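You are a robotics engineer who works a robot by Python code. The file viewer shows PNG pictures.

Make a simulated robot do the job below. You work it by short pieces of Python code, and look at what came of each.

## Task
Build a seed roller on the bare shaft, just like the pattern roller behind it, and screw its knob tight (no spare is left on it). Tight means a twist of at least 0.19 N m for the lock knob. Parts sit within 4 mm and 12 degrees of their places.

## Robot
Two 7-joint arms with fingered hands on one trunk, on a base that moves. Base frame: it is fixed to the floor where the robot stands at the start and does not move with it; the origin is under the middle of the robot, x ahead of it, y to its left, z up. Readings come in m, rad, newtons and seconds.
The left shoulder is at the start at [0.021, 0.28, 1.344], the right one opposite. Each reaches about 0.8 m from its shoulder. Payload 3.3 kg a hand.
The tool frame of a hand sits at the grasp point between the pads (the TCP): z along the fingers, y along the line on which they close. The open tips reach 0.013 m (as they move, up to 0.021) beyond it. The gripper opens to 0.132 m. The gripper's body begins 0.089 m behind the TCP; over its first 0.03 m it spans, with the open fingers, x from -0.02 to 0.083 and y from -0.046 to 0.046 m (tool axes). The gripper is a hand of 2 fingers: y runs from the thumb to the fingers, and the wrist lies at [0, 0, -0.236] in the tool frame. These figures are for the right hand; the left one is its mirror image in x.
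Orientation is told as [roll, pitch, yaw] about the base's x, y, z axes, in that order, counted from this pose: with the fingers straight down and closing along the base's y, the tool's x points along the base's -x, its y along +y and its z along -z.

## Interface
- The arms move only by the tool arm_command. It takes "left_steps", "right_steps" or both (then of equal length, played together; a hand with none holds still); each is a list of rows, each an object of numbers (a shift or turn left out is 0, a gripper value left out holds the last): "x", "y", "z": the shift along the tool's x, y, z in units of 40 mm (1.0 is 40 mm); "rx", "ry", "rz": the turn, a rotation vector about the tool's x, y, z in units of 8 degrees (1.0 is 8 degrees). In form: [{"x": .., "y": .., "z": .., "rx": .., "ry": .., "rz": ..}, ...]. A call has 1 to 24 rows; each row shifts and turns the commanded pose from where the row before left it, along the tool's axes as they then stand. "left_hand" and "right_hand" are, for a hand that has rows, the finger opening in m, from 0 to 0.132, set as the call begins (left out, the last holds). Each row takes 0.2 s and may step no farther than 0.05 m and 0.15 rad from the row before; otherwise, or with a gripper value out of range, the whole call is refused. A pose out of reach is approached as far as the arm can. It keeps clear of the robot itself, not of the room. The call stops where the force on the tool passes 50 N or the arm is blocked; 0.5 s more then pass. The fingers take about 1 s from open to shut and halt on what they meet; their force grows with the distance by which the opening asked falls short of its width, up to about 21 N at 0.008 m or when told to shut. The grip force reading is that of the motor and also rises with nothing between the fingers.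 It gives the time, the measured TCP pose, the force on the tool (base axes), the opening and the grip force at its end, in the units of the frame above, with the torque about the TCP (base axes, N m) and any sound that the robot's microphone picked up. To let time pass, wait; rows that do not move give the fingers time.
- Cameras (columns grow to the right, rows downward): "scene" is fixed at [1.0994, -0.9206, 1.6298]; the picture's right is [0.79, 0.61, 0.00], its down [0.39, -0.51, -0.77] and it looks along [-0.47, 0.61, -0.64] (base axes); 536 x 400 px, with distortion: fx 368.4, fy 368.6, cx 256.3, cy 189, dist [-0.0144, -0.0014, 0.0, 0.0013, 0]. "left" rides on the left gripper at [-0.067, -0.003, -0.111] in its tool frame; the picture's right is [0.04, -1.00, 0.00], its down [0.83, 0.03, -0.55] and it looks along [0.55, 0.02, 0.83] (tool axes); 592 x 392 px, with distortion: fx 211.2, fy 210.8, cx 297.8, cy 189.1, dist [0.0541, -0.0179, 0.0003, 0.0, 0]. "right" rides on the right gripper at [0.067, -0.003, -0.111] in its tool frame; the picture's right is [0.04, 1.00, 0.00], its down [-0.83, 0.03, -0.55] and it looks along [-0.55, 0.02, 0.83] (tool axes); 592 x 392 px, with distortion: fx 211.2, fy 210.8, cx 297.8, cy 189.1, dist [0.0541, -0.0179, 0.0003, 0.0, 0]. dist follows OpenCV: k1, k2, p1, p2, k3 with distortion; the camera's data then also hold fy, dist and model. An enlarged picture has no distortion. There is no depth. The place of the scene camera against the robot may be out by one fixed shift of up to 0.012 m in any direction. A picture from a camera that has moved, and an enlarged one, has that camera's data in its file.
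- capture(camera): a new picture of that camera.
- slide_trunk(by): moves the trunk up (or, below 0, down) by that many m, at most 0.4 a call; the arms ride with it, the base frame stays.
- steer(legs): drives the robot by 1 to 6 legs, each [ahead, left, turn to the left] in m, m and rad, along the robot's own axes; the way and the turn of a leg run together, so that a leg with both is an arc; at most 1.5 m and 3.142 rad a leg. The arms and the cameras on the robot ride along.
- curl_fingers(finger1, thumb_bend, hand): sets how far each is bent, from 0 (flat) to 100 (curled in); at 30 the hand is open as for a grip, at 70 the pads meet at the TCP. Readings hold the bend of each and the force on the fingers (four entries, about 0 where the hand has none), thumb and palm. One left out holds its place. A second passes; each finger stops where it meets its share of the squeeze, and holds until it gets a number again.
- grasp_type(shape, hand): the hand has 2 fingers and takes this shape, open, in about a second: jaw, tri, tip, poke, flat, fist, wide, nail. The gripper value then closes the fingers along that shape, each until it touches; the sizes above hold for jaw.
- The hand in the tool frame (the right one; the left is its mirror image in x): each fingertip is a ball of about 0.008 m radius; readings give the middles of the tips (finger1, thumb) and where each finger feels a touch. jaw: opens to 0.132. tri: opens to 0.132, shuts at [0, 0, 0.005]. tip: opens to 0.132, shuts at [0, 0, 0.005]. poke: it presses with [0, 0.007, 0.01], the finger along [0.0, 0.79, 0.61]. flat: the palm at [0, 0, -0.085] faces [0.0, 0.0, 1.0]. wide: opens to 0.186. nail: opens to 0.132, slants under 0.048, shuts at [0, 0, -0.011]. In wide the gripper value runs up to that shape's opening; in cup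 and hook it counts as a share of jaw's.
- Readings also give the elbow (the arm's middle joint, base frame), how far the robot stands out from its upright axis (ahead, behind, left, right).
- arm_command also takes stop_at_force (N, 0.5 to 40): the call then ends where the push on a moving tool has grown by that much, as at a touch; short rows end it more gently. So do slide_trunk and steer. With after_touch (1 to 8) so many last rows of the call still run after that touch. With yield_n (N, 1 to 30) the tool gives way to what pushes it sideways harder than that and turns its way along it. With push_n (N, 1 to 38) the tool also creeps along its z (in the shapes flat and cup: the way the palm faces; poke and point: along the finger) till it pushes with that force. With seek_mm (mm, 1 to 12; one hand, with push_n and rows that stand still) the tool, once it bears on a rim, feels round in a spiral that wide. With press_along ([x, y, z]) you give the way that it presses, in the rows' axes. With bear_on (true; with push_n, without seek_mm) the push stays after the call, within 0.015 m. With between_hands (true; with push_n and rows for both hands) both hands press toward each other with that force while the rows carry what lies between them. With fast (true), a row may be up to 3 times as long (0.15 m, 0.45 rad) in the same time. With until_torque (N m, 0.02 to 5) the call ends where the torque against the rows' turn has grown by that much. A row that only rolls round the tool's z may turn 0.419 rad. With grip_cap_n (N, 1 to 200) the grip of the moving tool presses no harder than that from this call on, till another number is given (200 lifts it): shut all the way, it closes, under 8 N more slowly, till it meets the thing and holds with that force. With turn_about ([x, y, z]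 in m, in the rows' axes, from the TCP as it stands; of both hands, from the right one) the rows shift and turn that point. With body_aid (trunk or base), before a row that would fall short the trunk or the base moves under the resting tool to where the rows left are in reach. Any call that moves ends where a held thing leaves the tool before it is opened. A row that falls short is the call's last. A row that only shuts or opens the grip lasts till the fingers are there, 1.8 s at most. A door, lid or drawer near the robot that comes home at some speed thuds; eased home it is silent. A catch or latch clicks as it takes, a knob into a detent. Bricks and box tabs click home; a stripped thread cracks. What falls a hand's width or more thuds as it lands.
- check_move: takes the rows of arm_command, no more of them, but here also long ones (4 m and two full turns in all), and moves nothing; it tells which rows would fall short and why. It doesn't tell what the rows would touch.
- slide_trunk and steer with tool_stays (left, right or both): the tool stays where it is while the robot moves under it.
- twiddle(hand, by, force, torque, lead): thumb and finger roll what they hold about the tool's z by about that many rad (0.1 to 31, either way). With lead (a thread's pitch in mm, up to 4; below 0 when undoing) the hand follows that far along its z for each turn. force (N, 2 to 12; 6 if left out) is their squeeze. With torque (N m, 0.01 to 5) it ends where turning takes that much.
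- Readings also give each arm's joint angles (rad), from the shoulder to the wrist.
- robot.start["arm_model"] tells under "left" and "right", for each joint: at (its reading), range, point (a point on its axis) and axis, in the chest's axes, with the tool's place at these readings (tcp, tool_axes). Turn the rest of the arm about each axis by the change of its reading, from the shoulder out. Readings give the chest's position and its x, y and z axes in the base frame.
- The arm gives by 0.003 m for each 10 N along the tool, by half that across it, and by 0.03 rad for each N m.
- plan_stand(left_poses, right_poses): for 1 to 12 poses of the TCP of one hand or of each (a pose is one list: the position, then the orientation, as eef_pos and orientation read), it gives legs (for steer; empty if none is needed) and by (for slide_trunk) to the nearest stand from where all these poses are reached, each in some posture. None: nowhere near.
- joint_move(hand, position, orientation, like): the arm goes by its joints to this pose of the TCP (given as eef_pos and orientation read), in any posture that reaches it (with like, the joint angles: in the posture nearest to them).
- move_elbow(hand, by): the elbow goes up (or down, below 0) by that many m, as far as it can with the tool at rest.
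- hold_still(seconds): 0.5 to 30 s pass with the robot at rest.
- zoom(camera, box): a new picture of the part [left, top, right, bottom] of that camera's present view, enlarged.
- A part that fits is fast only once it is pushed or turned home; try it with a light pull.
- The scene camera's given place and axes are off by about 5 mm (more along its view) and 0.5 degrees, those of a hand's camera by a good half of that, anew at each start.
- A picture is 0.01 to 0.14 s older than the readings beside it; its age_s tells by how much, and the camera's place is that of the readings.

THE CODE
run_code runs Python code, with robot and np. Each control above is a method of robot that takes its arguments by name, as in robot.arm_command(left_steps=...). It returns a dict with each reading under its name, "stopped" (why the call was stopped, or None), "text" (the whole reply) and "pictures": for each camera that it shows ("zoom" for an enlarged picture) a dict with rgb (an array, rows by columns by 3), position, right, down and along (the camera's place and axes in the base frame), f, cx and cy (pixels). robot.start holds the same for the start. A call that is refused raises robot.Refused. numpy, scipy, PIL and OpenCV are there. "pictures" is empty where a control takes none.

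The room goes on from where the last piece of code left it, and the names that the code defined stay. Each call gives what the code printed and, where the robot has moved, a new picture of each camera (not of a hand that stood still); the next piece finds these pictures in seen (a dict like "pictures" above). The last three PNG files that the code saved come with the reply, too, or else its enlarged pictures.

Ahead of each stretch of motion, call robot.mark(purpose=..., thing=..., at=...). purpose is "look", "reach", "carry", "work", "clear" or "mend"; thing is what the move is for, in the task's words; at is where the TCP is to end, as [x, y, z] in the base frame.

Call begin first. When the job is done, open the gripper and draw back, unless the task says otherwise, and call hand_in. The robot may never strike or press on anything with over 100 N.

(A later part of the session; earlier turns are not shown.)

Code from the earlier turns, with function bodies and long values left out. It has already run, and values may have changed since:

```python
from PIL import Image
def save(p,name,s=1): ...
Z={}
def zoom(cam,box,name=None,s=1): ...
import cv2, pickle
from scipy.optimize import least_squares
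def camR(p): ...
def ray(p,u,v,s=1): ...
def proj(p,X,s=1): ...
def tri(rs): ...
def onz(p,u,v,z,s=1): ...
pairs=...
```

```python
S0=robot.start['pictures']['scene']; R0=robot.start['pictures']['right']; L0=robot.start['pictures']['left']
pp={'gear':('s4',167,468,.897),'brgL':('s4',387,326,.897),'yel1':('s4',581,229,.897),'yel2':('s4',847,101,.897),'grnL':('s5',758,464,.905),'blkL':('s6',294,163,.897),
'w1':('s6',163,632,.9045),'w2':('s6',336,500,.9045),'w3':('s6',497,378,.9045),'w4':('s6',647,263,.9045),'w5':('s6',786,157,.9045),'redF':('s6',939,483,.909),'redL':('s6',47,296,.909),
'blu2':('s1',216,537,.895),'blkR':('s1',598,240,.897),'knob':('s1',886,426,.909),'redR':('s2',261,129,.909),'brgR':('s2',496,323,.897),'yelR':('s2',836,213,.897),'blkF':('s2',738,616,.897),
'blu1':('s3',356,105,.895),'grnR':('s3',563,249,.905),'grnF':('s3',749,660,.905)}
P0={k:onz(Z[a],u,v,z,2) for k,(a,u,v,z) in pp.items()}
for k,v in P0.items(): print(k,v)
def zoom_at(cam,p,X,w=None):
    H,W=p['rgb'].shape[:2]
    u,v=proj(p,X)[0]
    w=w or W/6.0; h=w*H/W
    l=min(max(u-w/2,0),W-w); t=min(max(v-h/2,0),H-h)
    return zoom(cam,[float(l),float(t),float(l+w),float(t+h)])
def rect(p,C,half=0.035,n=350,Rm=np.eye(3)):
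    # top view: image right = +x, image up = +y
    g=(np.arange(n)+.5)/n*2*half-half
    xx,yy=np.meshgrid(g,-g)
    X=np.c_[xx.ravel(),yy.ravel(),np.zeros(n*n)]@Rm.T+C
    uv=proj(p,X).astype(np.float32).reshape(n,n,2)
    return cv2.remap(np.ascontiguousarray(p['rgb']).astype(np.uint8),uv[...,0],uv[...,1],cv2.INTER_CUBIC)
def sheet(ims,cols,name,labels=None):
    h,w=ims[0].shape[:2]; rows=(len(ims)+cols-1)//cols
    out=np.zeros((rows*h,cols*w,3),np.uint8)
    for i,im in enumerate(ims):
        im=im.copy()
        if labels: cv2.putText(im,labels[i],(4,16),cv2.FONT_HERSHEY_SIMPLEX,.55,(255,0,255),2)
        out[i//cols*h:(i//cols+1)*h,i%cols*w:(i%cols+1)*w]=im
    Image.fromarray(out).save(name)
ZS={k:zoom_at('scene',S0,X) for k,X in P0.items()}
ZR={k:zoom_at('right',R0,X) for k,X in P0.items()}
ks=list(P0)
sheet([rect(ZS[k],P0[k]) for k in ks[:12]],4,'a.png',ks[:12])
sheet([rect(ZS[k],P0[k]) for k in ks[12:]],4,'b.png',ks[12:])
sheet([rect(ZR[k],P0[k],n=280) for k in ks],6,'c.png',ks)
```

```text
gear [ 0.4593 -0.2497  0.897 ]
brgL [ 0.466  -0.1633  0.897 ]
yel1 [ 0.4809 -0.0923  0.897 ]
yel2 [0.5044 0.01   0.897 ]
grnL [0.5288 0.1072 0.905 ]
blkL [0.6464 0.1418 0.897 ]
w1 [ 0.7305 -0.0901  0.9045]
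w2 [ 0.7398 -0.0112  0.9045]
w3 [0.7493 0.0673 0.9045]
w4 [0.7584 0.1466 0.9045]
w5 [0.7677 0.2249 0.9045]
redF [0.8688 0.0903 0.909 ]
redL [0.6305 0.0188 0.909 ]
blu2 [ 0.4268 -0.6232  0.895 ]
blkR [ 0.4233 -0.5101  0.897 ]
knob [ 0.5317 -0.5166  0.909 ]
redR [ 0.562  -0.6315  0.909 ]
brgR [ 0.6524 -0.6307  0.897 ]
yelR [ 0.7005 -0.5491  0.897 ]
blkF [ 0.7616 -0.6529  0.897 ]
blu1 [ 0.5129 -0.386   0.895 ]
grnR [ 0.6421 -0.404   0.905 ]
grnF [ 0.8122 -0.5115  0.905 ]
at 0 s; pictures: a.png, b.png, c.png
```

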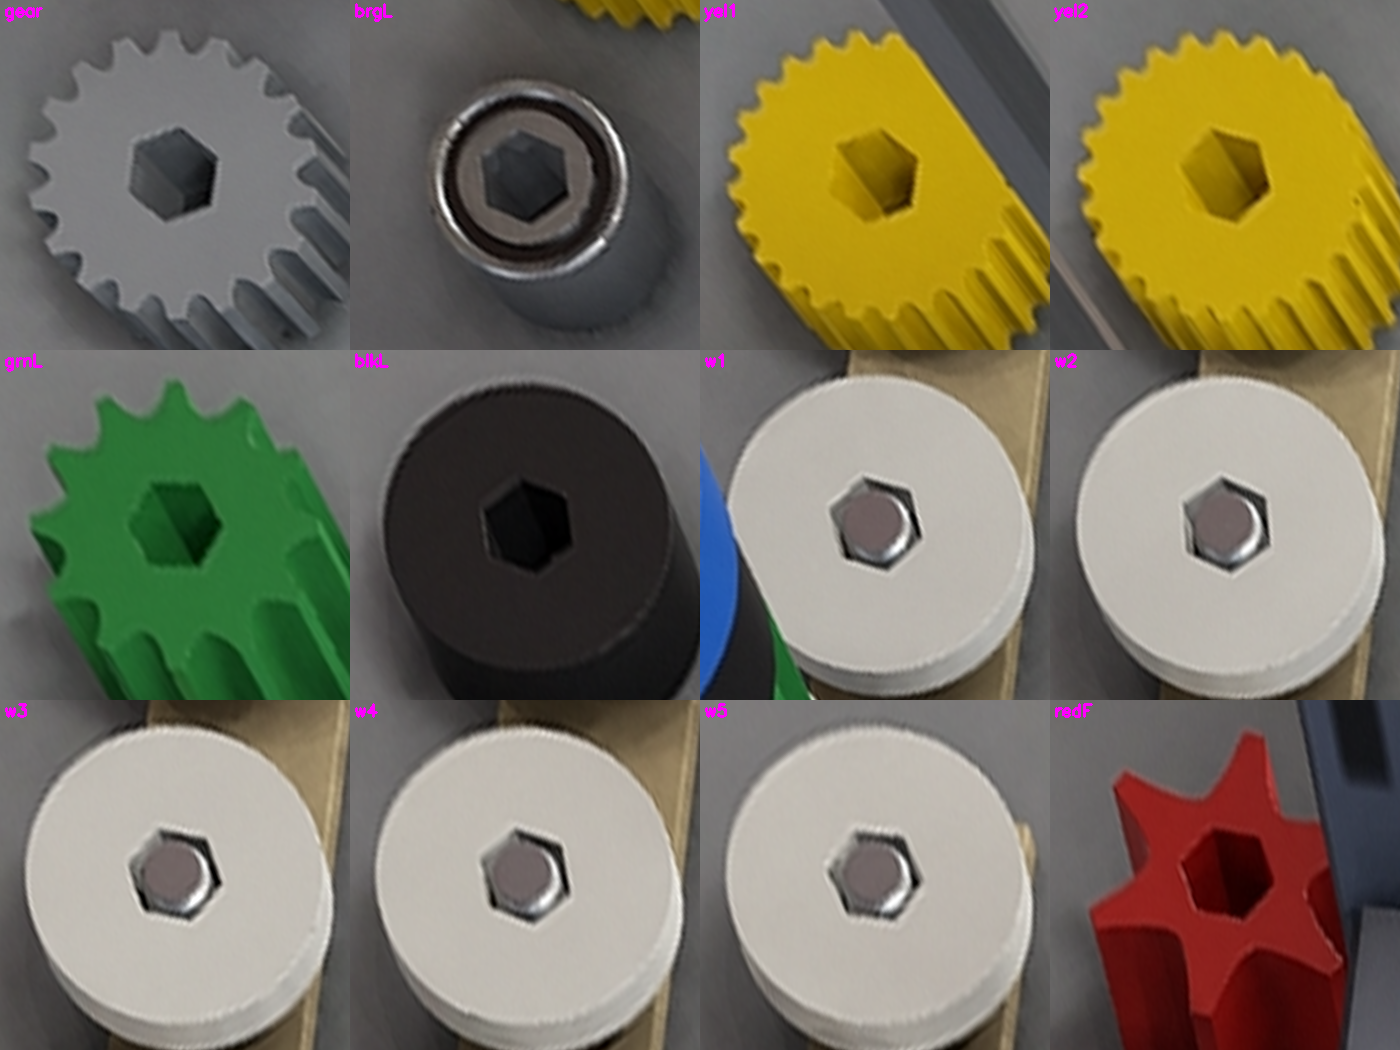

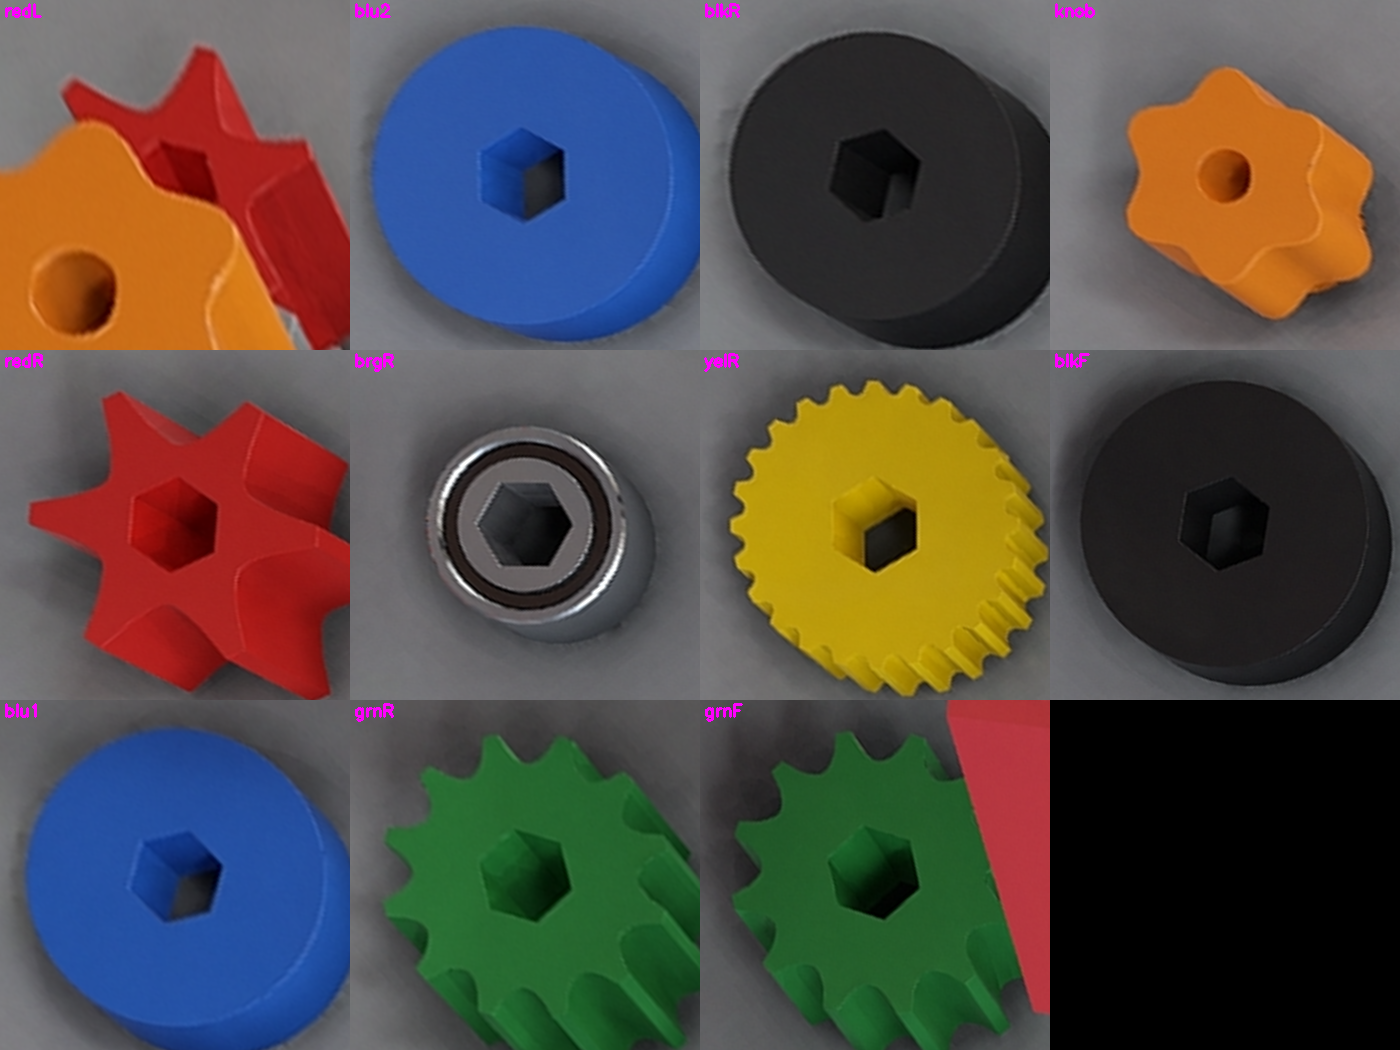

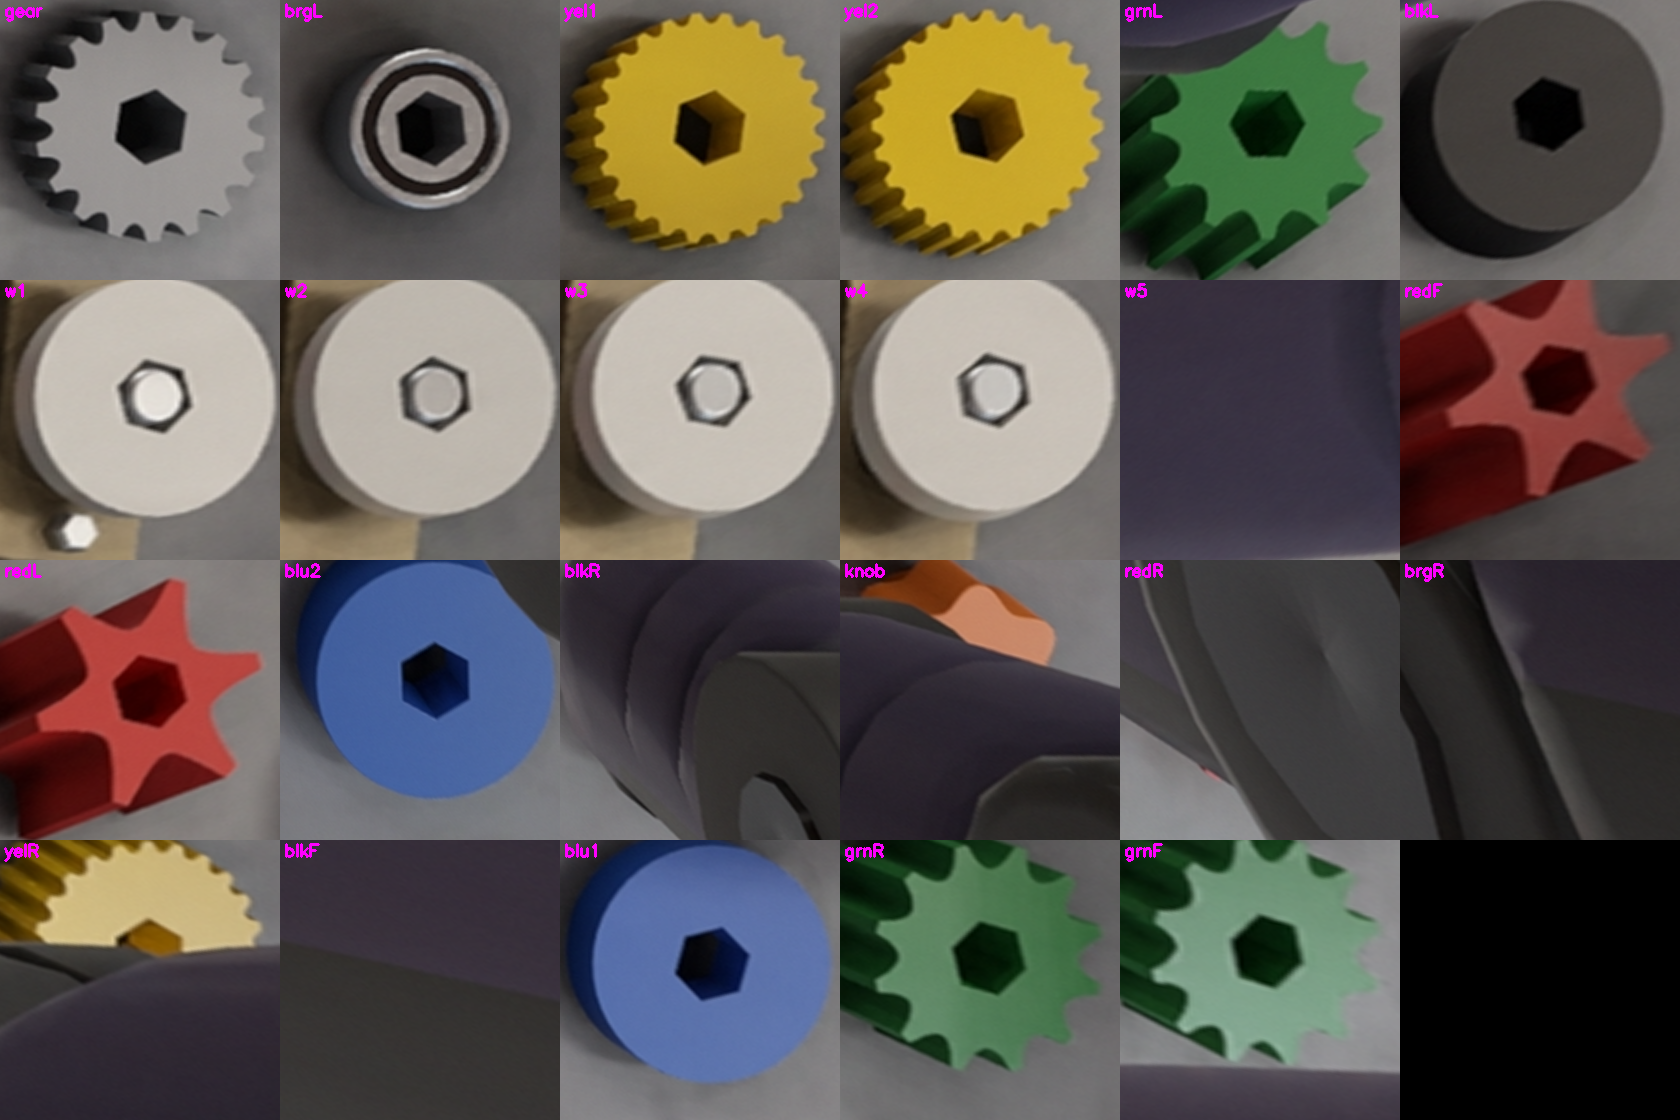

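```python
from scipy.optimize import minimize
from scipy.ndimage import map_coordinates, gaussian_filter
def prep(p,sig=1.0):
    key='_g%.1f'%sig
    if key not in p:
        a=np.sqrt(np.asarray(p['rgb'],np.float32)/255.+0.002)
        p[key]=[gaussian_filter(a[...,c],sig) for c in range(3)]
    return p[key]
def samp(p,uv,sig=1.0):
    return np.stack([map_coordinates(g,[uv[:,1],uv[:,0]],order=1,mode='nearest') for g in prep(p,sig)],1)
def edge_score(p,X,T,sig=1.0,per=False):
    uv=proj(p,X); t=proj(p,X+T*1e-4)-uv; t/=np.linalg.norm(t,axis=1)[:,None]; n=np.c_[-t[:,1],t[:,0]]
    d=np.linalg.norm(samp(p,uv+n*sig*.8,sig)-samp(p,uv-n*sig*.8,sig),axis=1)
    d=np.sqrt(d+1e-4)
    return d if per else d.mean()
def hexpts(C,yaw,af,m=10,Rm=np.eye(3)):
    r=af/np.sqrt(3); a=yaw+np.arange(7)*np.pi/3; V=np.c_[r*np.cos(a),r*np.sin(a),np.zeros(7)]
    s=np.linspace(.12,.88,m)
    X=np.concatenate([V[i]+s[:,None]*(V[i+1]-V[i]) for i in range(6)]); T=np.concatenate([np.tile((V[i+1]-V[i])/r,(m,1)) for i in range(6)])
    return X@Rm.T+C,T@Rm.T
def circpts(C,r,m=60,a0=0,a1=2*np.pi,Rm=np.eye(3)):
    a=np.linspace(a0,a1,m,endpoint=False)
    return np.c_[r*np.cos(a),r*np.sin(a),0*a]@Rm.T+C, np.c_[-np.sin(a),np.cos(a),0*a]@Rm.T
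def fit_hex(p,C,af=0.0168,search=0.002,fixaf=False,Rm=np.eye(3),yaws=None,step=0.0005,sig=1.0):
    C=np.array(C,float)
    def cen(q): return C+Rm@np.array([q[0],q[1],0])*1e-3
    def sc(q,sg): return -edge_score(p,*hexpts(cen(q),np.radians(q[2]*5),af if fixaf else q[3]*1e-3,Rm=Rm),sig=sg)
    g=np.arange(-search,search+1e-9,step)*1e3
    ys=np.arange(0,60,7.5) if yaws is None else yaws
    c=sorted([(sc([a,b,y/5,af*1e3],2*sig),a,b,y) for a in g for b in g for y in ys])[:3]
    best=None
    for _,a,b,y in c:
        q=np.array([a,b,y/5,af*1e3])
        for sg in (2*sig,sig):
            o=minimize(sc,q,args=(sg,),method='Nelder-Mead',options=dict(initial_simplex=np.vstack([q,q+np.eye(4)*.25]),xatol=3e-3,fatol=1e-6)); q=o.x
        if best is None or o.fun<best.fun: best=o
    q=best.x
    return cen(q),(q[2]*5)%60,(af*1e3 if fixaf else q[3]),-best.fun
def overlay(p,Xs,s=2,col=(255,0,255)):
    im=cv2.resize(np.asarray(p['rgb']).astype(np.uint8),None,fx=s,fy=s,interpolation=cv2.INTER_CUBIC)
    for X in Xs:
        for u,v in proj(p,X,s):
            if abs(u)<1e4 and abs(v)<1e4: cv2.circle(im,(int(round(u*16)),int(round(v*16))),16,col,-1,cv2.LINE_AA,4)
    return im
HS={};HR={}
for k in ks:
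    if k in('knob','redL'): continue
    HS[k]=fit_hex(ZS[k],P0[k],search=0.001)
    s='%-5s S %s yaw %.1f af %.2f sc %.2f'%(k,*HS[k])
    if k not in('w5','blkR','redR','brgR','yelR','blkF'):
        HR[k]=fit_hex(ZR[k],P0[k]+[0.003,0.004,0],search=0.003,step=0.001); s+=' | R %s yaw %.1f af %.2f sc %.2f'%HR[k]
    print(s)
HR['redL']=fit_hex(ZR['redL'],P0['redL']+[0.002,0.002,0],search=0.002); print(HR['redL'])
SH0=np.array([0.589,-0.1897,1.16])
Z['topS']=zoom_at('scene',S0,SH0); Z['topR']=zoom_at('right',R0,SH0)
def crop(p,X,w=60,s=6):
    u,v=proj(p,X)[0]; M=np.array([[s,0,-(u-w)*s],[0,s,-(v-w)*s]],float)
    return cv2.warpAffine(np.asarray(p['rgb']).astype(np.uint8),M,(2*w*s,2*w*s),flags=cv2.INTER_CUBIC)
sheet([crop(Z['topS'],SH0+[0,0,-.003],50,7),crop(Z['topR'],SH0+[0,0,-.003],50,7)],2,'a.png')
zoom('scene',[130,0,290,100],'b.png',2)
zoom('scene',[60,0,400,250],'c.png',2);
```

```text
gear  S [ 0.4589 -0.2497  0.897 ] yaw 21.1 af 16.59 sc 0.48 | R [ 0.462  -0.2465  0.897 ] yaw 21.6 af 16.31 sc 0.64
brgL  S [ 0.4661 -0.1639  0.897 ] yaw 35.8 af 16.43 sc 0.43 | R [ 0.4688 -0.1605  0.897 ] yaw 36.4 af 16.17 sc 0.62
yel1  S [ 0.4808 -0.0925  0.897 ] yaw 20.3 af 16.34 sc 0.39 | R [ 0.4833 -0.0892  0.897 ] yaw 21.0 af 16.26 sc 0.59
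yel2  S [0.5046 0.0097 0.897 ] yaw 44.0 af 16.00 sc 0.40 | R [0.5063 0.0136 0.897 ] yaw 45.8 af 16.33 sc 0.57
grnL  S [0.529  0.1072 0.905 ] yaw 59.5 af 16.29 sc 0.40 | R [0.5306 0.1113 0.905 ] yaw 59.9 af 16.22 sc 0.53
blkL  S [0.6472 0.1415 0.897 ] yaw 39.3 af 16.12 sc 0.45 | R [0.6485 0.1482 0.897 ] yaw 39.5 af 15.94 sc 0.58
w1    S [ 0.7309 -0.09    0.9045] yaw 45.0 af 16.62 sc 0.54 | R [ 0.7343 -0.0841  0.9045] yaw 44.5 af 16.88 sc 0.54
w2    S [ 0.7403 -0.0115  0.9045] yaw 36.0 af 16.68 sc 0.51 | R [ 0.7436 -0.0048  0.9045] yaw 34.4 af 16.88 sc 0.52
w3    S [0.7494 0.0671 0.9045] yaw 49.2 af 16.79 sc 0.55 | R [0.7526 0.0746 0.9045] yaw 50.5 af 16.92 sc 0.51
w4    S [0.7588 0.146  0.9045] yaw 39.4 af 16.69 sc 0.52 | R [0.7619 0.154  0.9045] yaw 39.6 af 16.90 sc 0.51
w5    S [0.7679 0.2244 0.9045] yaw 53.6 af 16.84 sc 0.49
redF  S [0.8694 0.0906 0.909 ] yaw 48.9 af 16.38 sc 0.51 | R [0.8736 0.1002 0.909 ] yaw 49.2 af 16.02 sc 0.58
blu2  S [ 0.4264 -0.6233  0.895 ] yaw 31.4 af 16.61 sc 0.39 | R [ 0.4307 -0.6184  0.895 ] yaw 31.6 af 16.38 sc 0.54
blkR  S [ 0.4233 -0.5102  0.897 ] yaw 17.4 af 16.53 sc 0.38
redR  S [ 0.5618 -0.6315  0.909 ] yaw 25.1 af 16.54 sc 0.41
brgR  S [ 0.6524 -0.6306  0.897 ] yaw 59.7 af 16.45 sc 0.51
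yelR  S [ 0.7006 -0.5492  0.897 ] yaw 29.4 af 16.37 sc 0.43
blkF  S [ 0.7617 -0.6527  0.897 ] yaw 21.1 af 16.49 sc 0.38
blu1  S [ 0.5133 -0.3865  0.895 ] yaw 13.9 af 16.35 sc 0.38 | R [ 0.5159 -0.3821  0.895 ] yaw 14.0 af 16.23 sc 0.60
grnR  S [ 0.6422 -0.4042  0.905 ] yaw 42.6 af 16.53 sc 0.38 | R [ 0.6443 -0.3986  0.905 ] yaw 43.8 af 16.08 sc 0.58
grnF  S [ 0.8121 -0.5111  0.905 ] yaw 42.7 af 16.53 sc 0.41 | R [ 0.814  -0.5044  0.905 ] yaw 42.7 af 15.85 sc 0.65
(array([0.6329, 0.0209, 0.909 ]), np.float64(46.12407242255462), np.float64(16.11326655514992), np.float64(0.5747894048690796))
at 0 s; pictures: a.png, b.png, c.png
```

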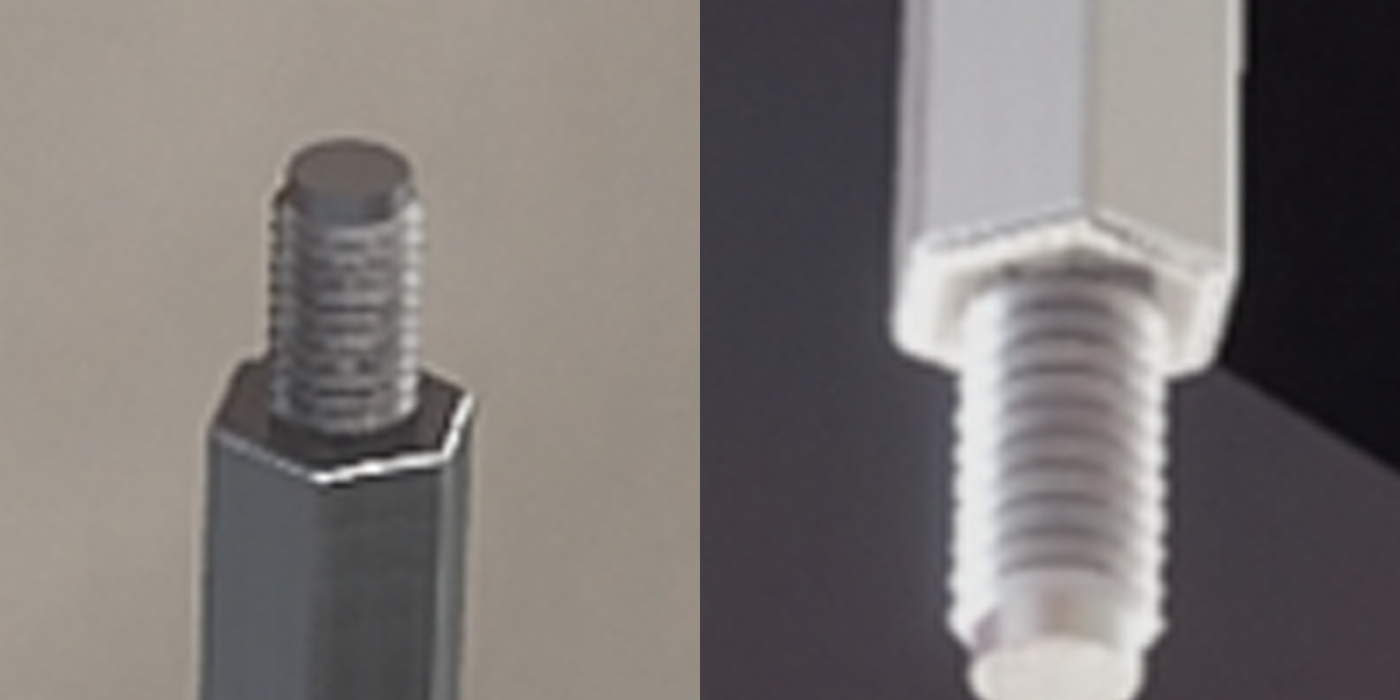

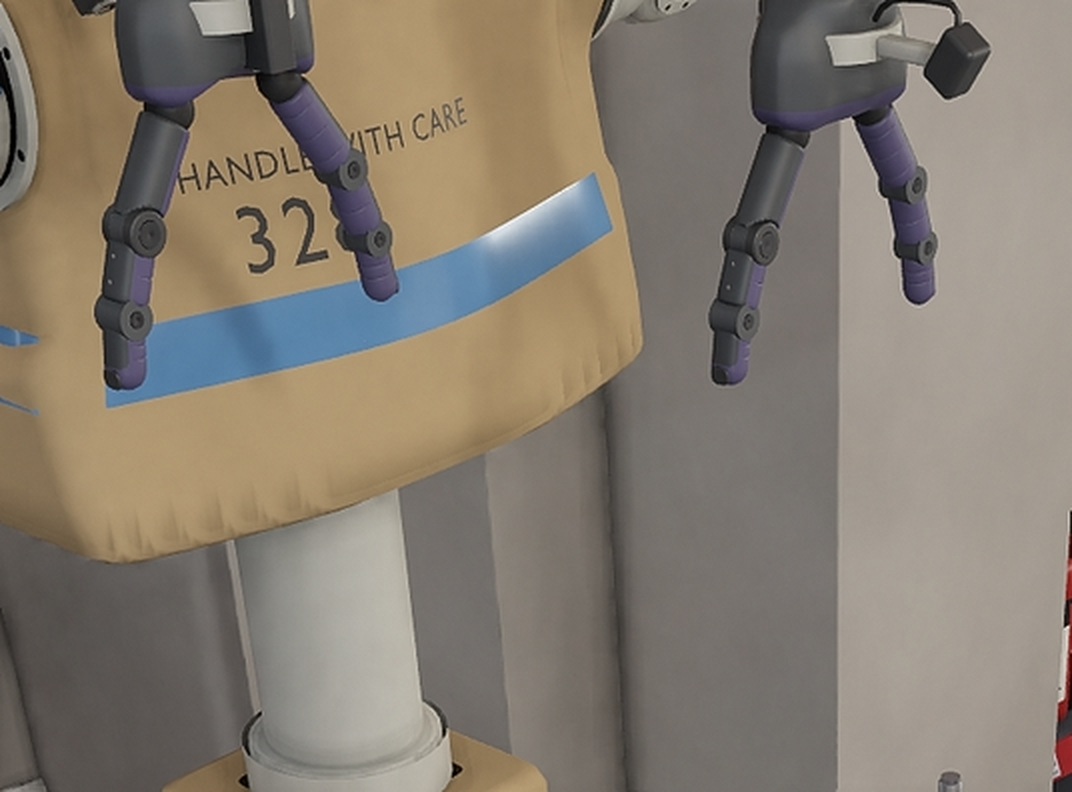

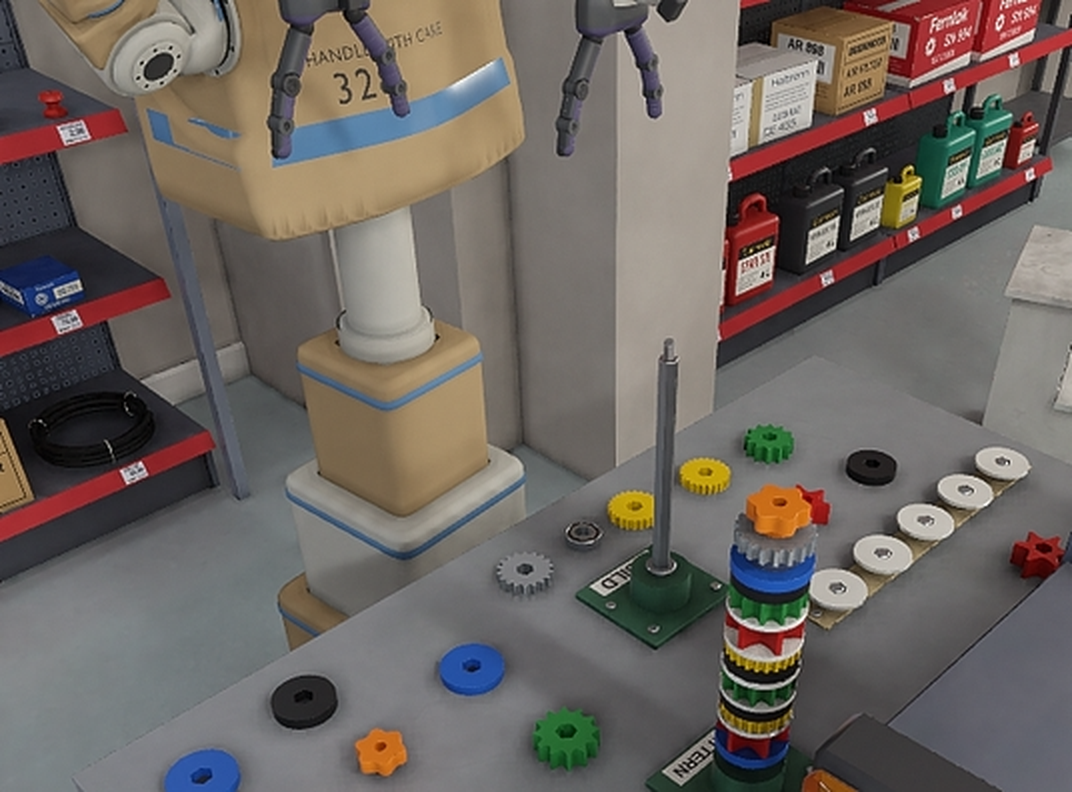

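```python
def uncrop(p,X,w,s,a,b):
    u,v=proj(p,X)[0]; return (a/s+u-w, b/s+v-w)
Xc=SH0+[0,0,-.003]
vs=[(210,430),(319,481),(446,459),(472,398),(238,364)]
for z in (1.149,1.151):
    V=np.array([onz(Z['topS'],*uncrop(Z['topS'],Xc,50,7,a,b),z) for a,b in vs]); print(V)
    def f(q): 
        a=np.radians(q[2]+np.array([0,60,120,180,300])); return (np.c_[q[0]+q[3]*np.cos(a),q[1]+q[3]*np.sin(a)]-V[:,:2]).ravel()*1e3
    o=least_squares(f,[.589,-.19,-130,.0087]); print(o.x,o.x[2]%60,o.x[3]*3**.5,np.abs(o.fun).max())
vs=[(1086,208),(912,250),(893,335),(1218,365),(1237,265)]
V=np.array([onz(Z['topR'],*uncrop(Z['topR'],Xc,50,7,a-700,b),1.149) for a,b in vs]); print(V)
def f(q): 
    a=np.radians(q[2]+np.array([0,60,120,240,300])); return (np.c_[q[0]+q[3]*np.cos(a),q[1]+q[3]*np.sin(a)]-V[:,:2]).ravel()*1e3
o=least_squares(f,[.589,-.19,170,.0087]); print(o.x,o.x[2]%60,o.x[3]*3**.5,np.abs(o.fun).max())
# pattern axis
print('knob top',onz(Z['p1'],547,146,1.18,2))
print('bolt',tri([ray(Z['p2'],250,683,2),ray(Z['p4'],411,247,2)]),tri([ray(Z['p2'],250,683,2),ray(Z['p4'],395,120,2)]))
print('corner',tri([ray(Z['p2'],85,620,2),ray(Z['p4'],363,8,2)]))
# table corners
print('table corners',onz(S0,84,246,.885),onz(S0,317,111,.885),onz(R0,86,133,.885),onz(R0,490,188,.885))
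print('far edge',onz(Z['p3'],215,232,.885,2),onz(Z['p3'],1150,315,.885,2))
# vertical section through the pattern
def side(p,C,z0,z1,half=.04,res=4000):
    d=np.array(p['position'])-C; d[2]=0; d/=np.linalg.norm(d); e=np.array([-d[1],d[0],0])
    us=np.arange(-half,half,1/res); zs=np.arange(z1,z0,-1/res); uu,zz=np.meshgrid(us,zs)
    rr=np.sqrt(np.clip(.03**2-uu**2,0,None))
    X=np.array([C[0],C[1],0])+uu.reshape(-1,1)*e+rr.reshape(-1,1)*d+zz.reshape(-1,1)*np.array([0,0,1.])
    uv=proj(p,X).astype(np.float32).reshape(*uu.shape,2)
    im=cv2.remap(np.ascontiguousarray(p['rgb']).astype(np.uint8),uv[...,0],uv[...,1],cv2.INTER_CUBIC)
    for z in np.arange(np.ceil(z0*100)/100,z1,.01):
        y=int((z1-z)*res); cv2.line(im,(0,y),(25,y),(255,0,255),1); cv2.putText(im,'%d'%round(z*1000),(0,y-2),cv2.FONT_HERSHEY_SIMPLEX,.4,(255,255,0),1)
    return im
# axis from two silhouettes of the upper blue disc
a=[ray(Z['p1'],360,375,2),ray(Z['p1'],686,372,2)]; b=[ray(Z['p5'],457,535,2),ray(Z['p5'],769,565,2)]
PT,e=tri([(a[0][0],(a[0][1]+a[1][1])/np.linalg.norm(a[0][1]+a[1][1])),(b[0][0],(b[0][1]+b[1][1])/np.linalg.norm(b[0][1]+b[1][1]))]); print(PT,e)
Z['pall']=zoom('scene',[225,148,385,268])
sheet([side(Z['pall'],PT,.89,1.19),side(Z['p1'],PT,.89,1.19),side(Z['p2'],PT,.89,1.19),side(Z['p3'],PT,.89,1.19)],4,'a.png')
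```

```text
[[ 0.5795 -0.1917  1.149 ]
 [ 0.5891 -0.1929  1.149 ]
 [ 0.5939 -0.1855  1.149 ]
 [ 0.5905 -0.1778  1.149 ]
 [ 0.5757 -0.1834  1.149 ]]
[   0.585    -0.1846 -126.7554    0.0091] 53.24461220246408 0.015753266578761353 0.5093400750972865
[[ 0.5817 -0.1948  1.151 ]
 [ 0.5913 -0.196   1.151 ]
 [ 0.596  -0.1886  1.151 ]
 [ 0.5926 -0.1809  1.151 ]
 [ 0.5778 -0.1864  1.151 ]]
[   0.5872   -0.1877 -126.7554    0.0091] 53.24461215724703 0.01568773718500333 0.5072213609842446
[[ 0.5913 -0.1881  1.149 ]
 [ 0.5955 -0.1966  1.149 ]
 [ 0.6037 -0.1974  1.149 ]
 [ 0.606  -0.181   1.149 ]
 [ 0.5964 -0.1804  1.149 ]]
[  0.6004  -0.1889 174.7015   0.0093] 54.70153066543858 0.016077978453114226 0.6165877780850426
knob top [ 0.7945 -0.3493  1.18  ]
bolt (array([ 0.779 , -0.3926,  0.9152]), [np.float64(0.015265302994727578), np.float64(0.015265302994727614)]) (array([ 0.7658, -0.3907,  0.8945]), [np.float64(0.003073134666270584), np.float64(0.0030731346662704363)])
corner (array([ 0.7255, -0.3952,  0.891 ]), [np.float64(0.003503746178343619), np.float64(0.003503746178343548)])
table corners [ 0.3366 -0.6842  0.885 ] [0.4471 0.3461 0.885 ] [ 0.3344 -0.6793  0.885 ] [0.4485 0.3452 0.885 ]
far edge [ 0.9086 -0.5479  0.885 ] [0.9736 0.008  0.885 ]
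[ 0.7947 -0.3444  1.1293] [np.float64(0.003802698998147458), np.float64(0.0038026989981474893)]
at 0 s; pictures: a.png
```

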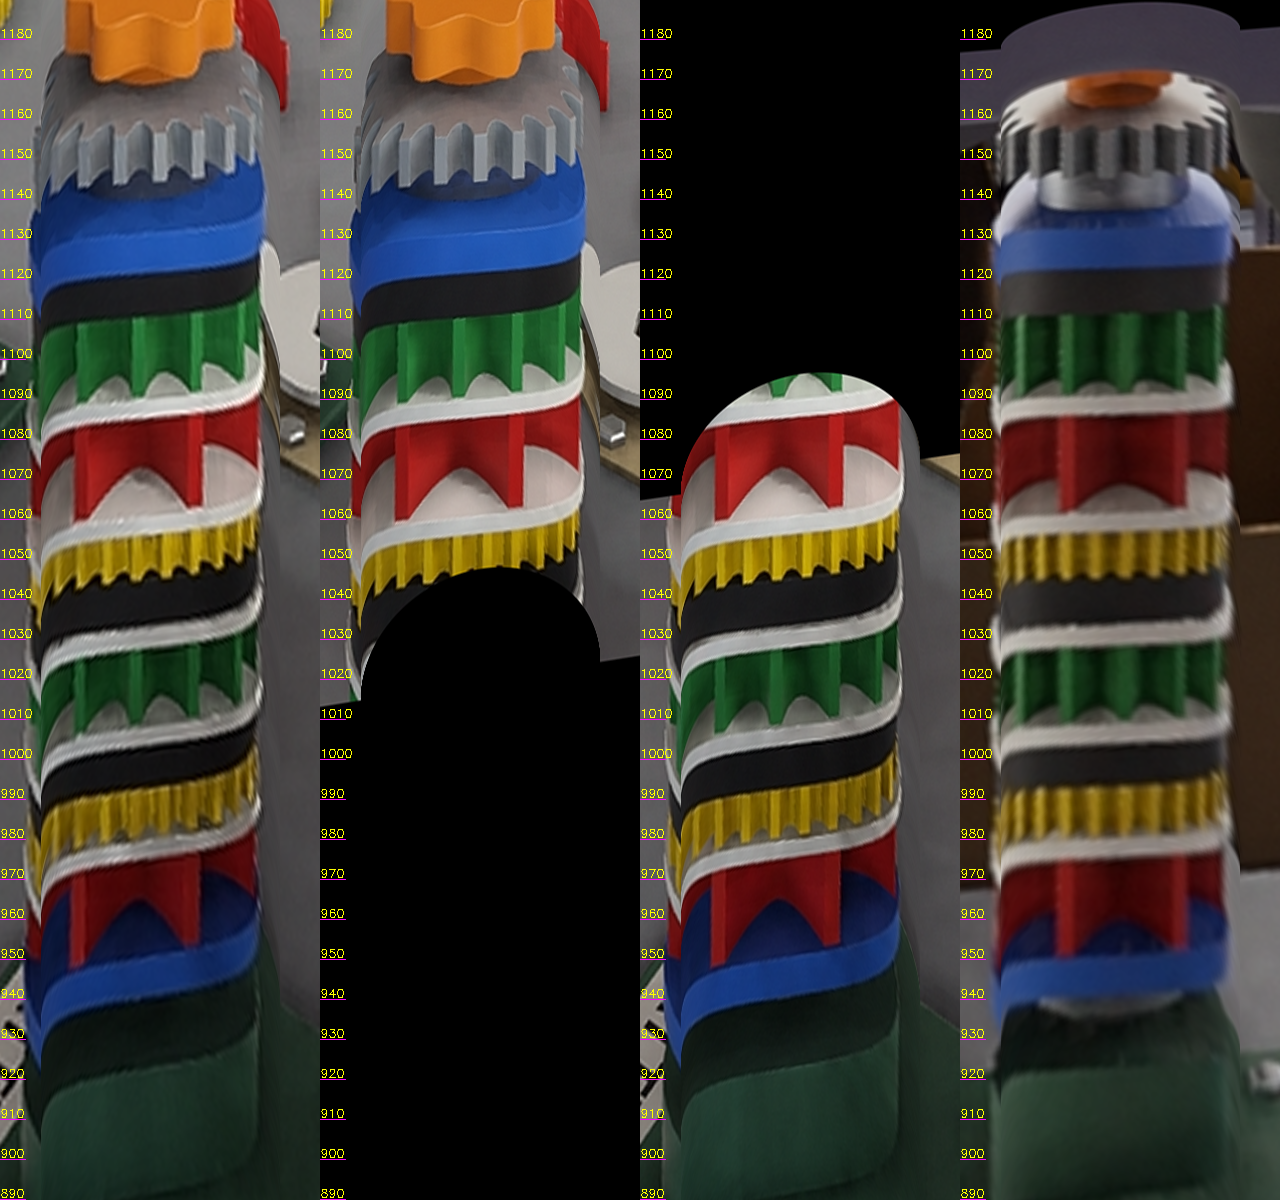

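```python
Z['body']=zoom('scene',[60,0,400,250])
def sym(p,fr,fl,s=2):
    def f(q): return np.r_[proj(p,[q[0],-q[1],q[2]],s)[0]-fr,proj(p,[q[0],q[1],q[2]],s)[0]-fl]
    o=least_squares(f,[.1,.1,.8]); return o.x,np.abs(o.fun).max()
print('white stage',sym(Z['body'],(403,545),(527,475)))
print('tan stage',sym(Z['body'],(385,400),(485,350)))
print('chest bottom',sym(Z['body'],(272,238),(525,160)))
print('chest stripe',sym(Z['body'],(272,165),(510,85)))
print('legs',onz(R0,220,95,0),onz(R0,375,120,0),onz(S0,160,392,0))
for z in (0.1,0.2,0.3): print('base',z,onz(L0,268,90,z),onz(L0,355,88,z))
save(S0,'a.png',2.5); save(R0,'b.png',2.5); save(L0,'c.png',2)
```

```text
white stage (array([0.1171, 0.1204, 0.6834]), np.float64(4.608160027099359))
tan stage (array([0.0854, 0.0906, 0.885 ]), np.float64(2.06585859881568))
chest bottom (array([0.0731, 0.1989, 1.1207]), np.float64(11.88436380403914))
chest stripe (array([0.0744, 0.1843, 1.204 ]), np.float64(2.0691120103052754))
legs [ 0.4007 -0.6477  0.    ] [0.5095 0.3169 0.    ] [ 0.3975 -0.6688  0.    ]
base 0.1 [0.2266 0.2153 0.1   ] [ 0.2163 -0.2482  0.1   ]
base 0.2 [0.2412 0.2017 0.2   ] [ 0.2318 -0.2245  0.2   ]
base 0.3 [0.2559 0.1882 0.3   ] [ 0.2472 -0.2009  0.3   ]
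at 0 s; pictures: a.png, b.png, c.png
```

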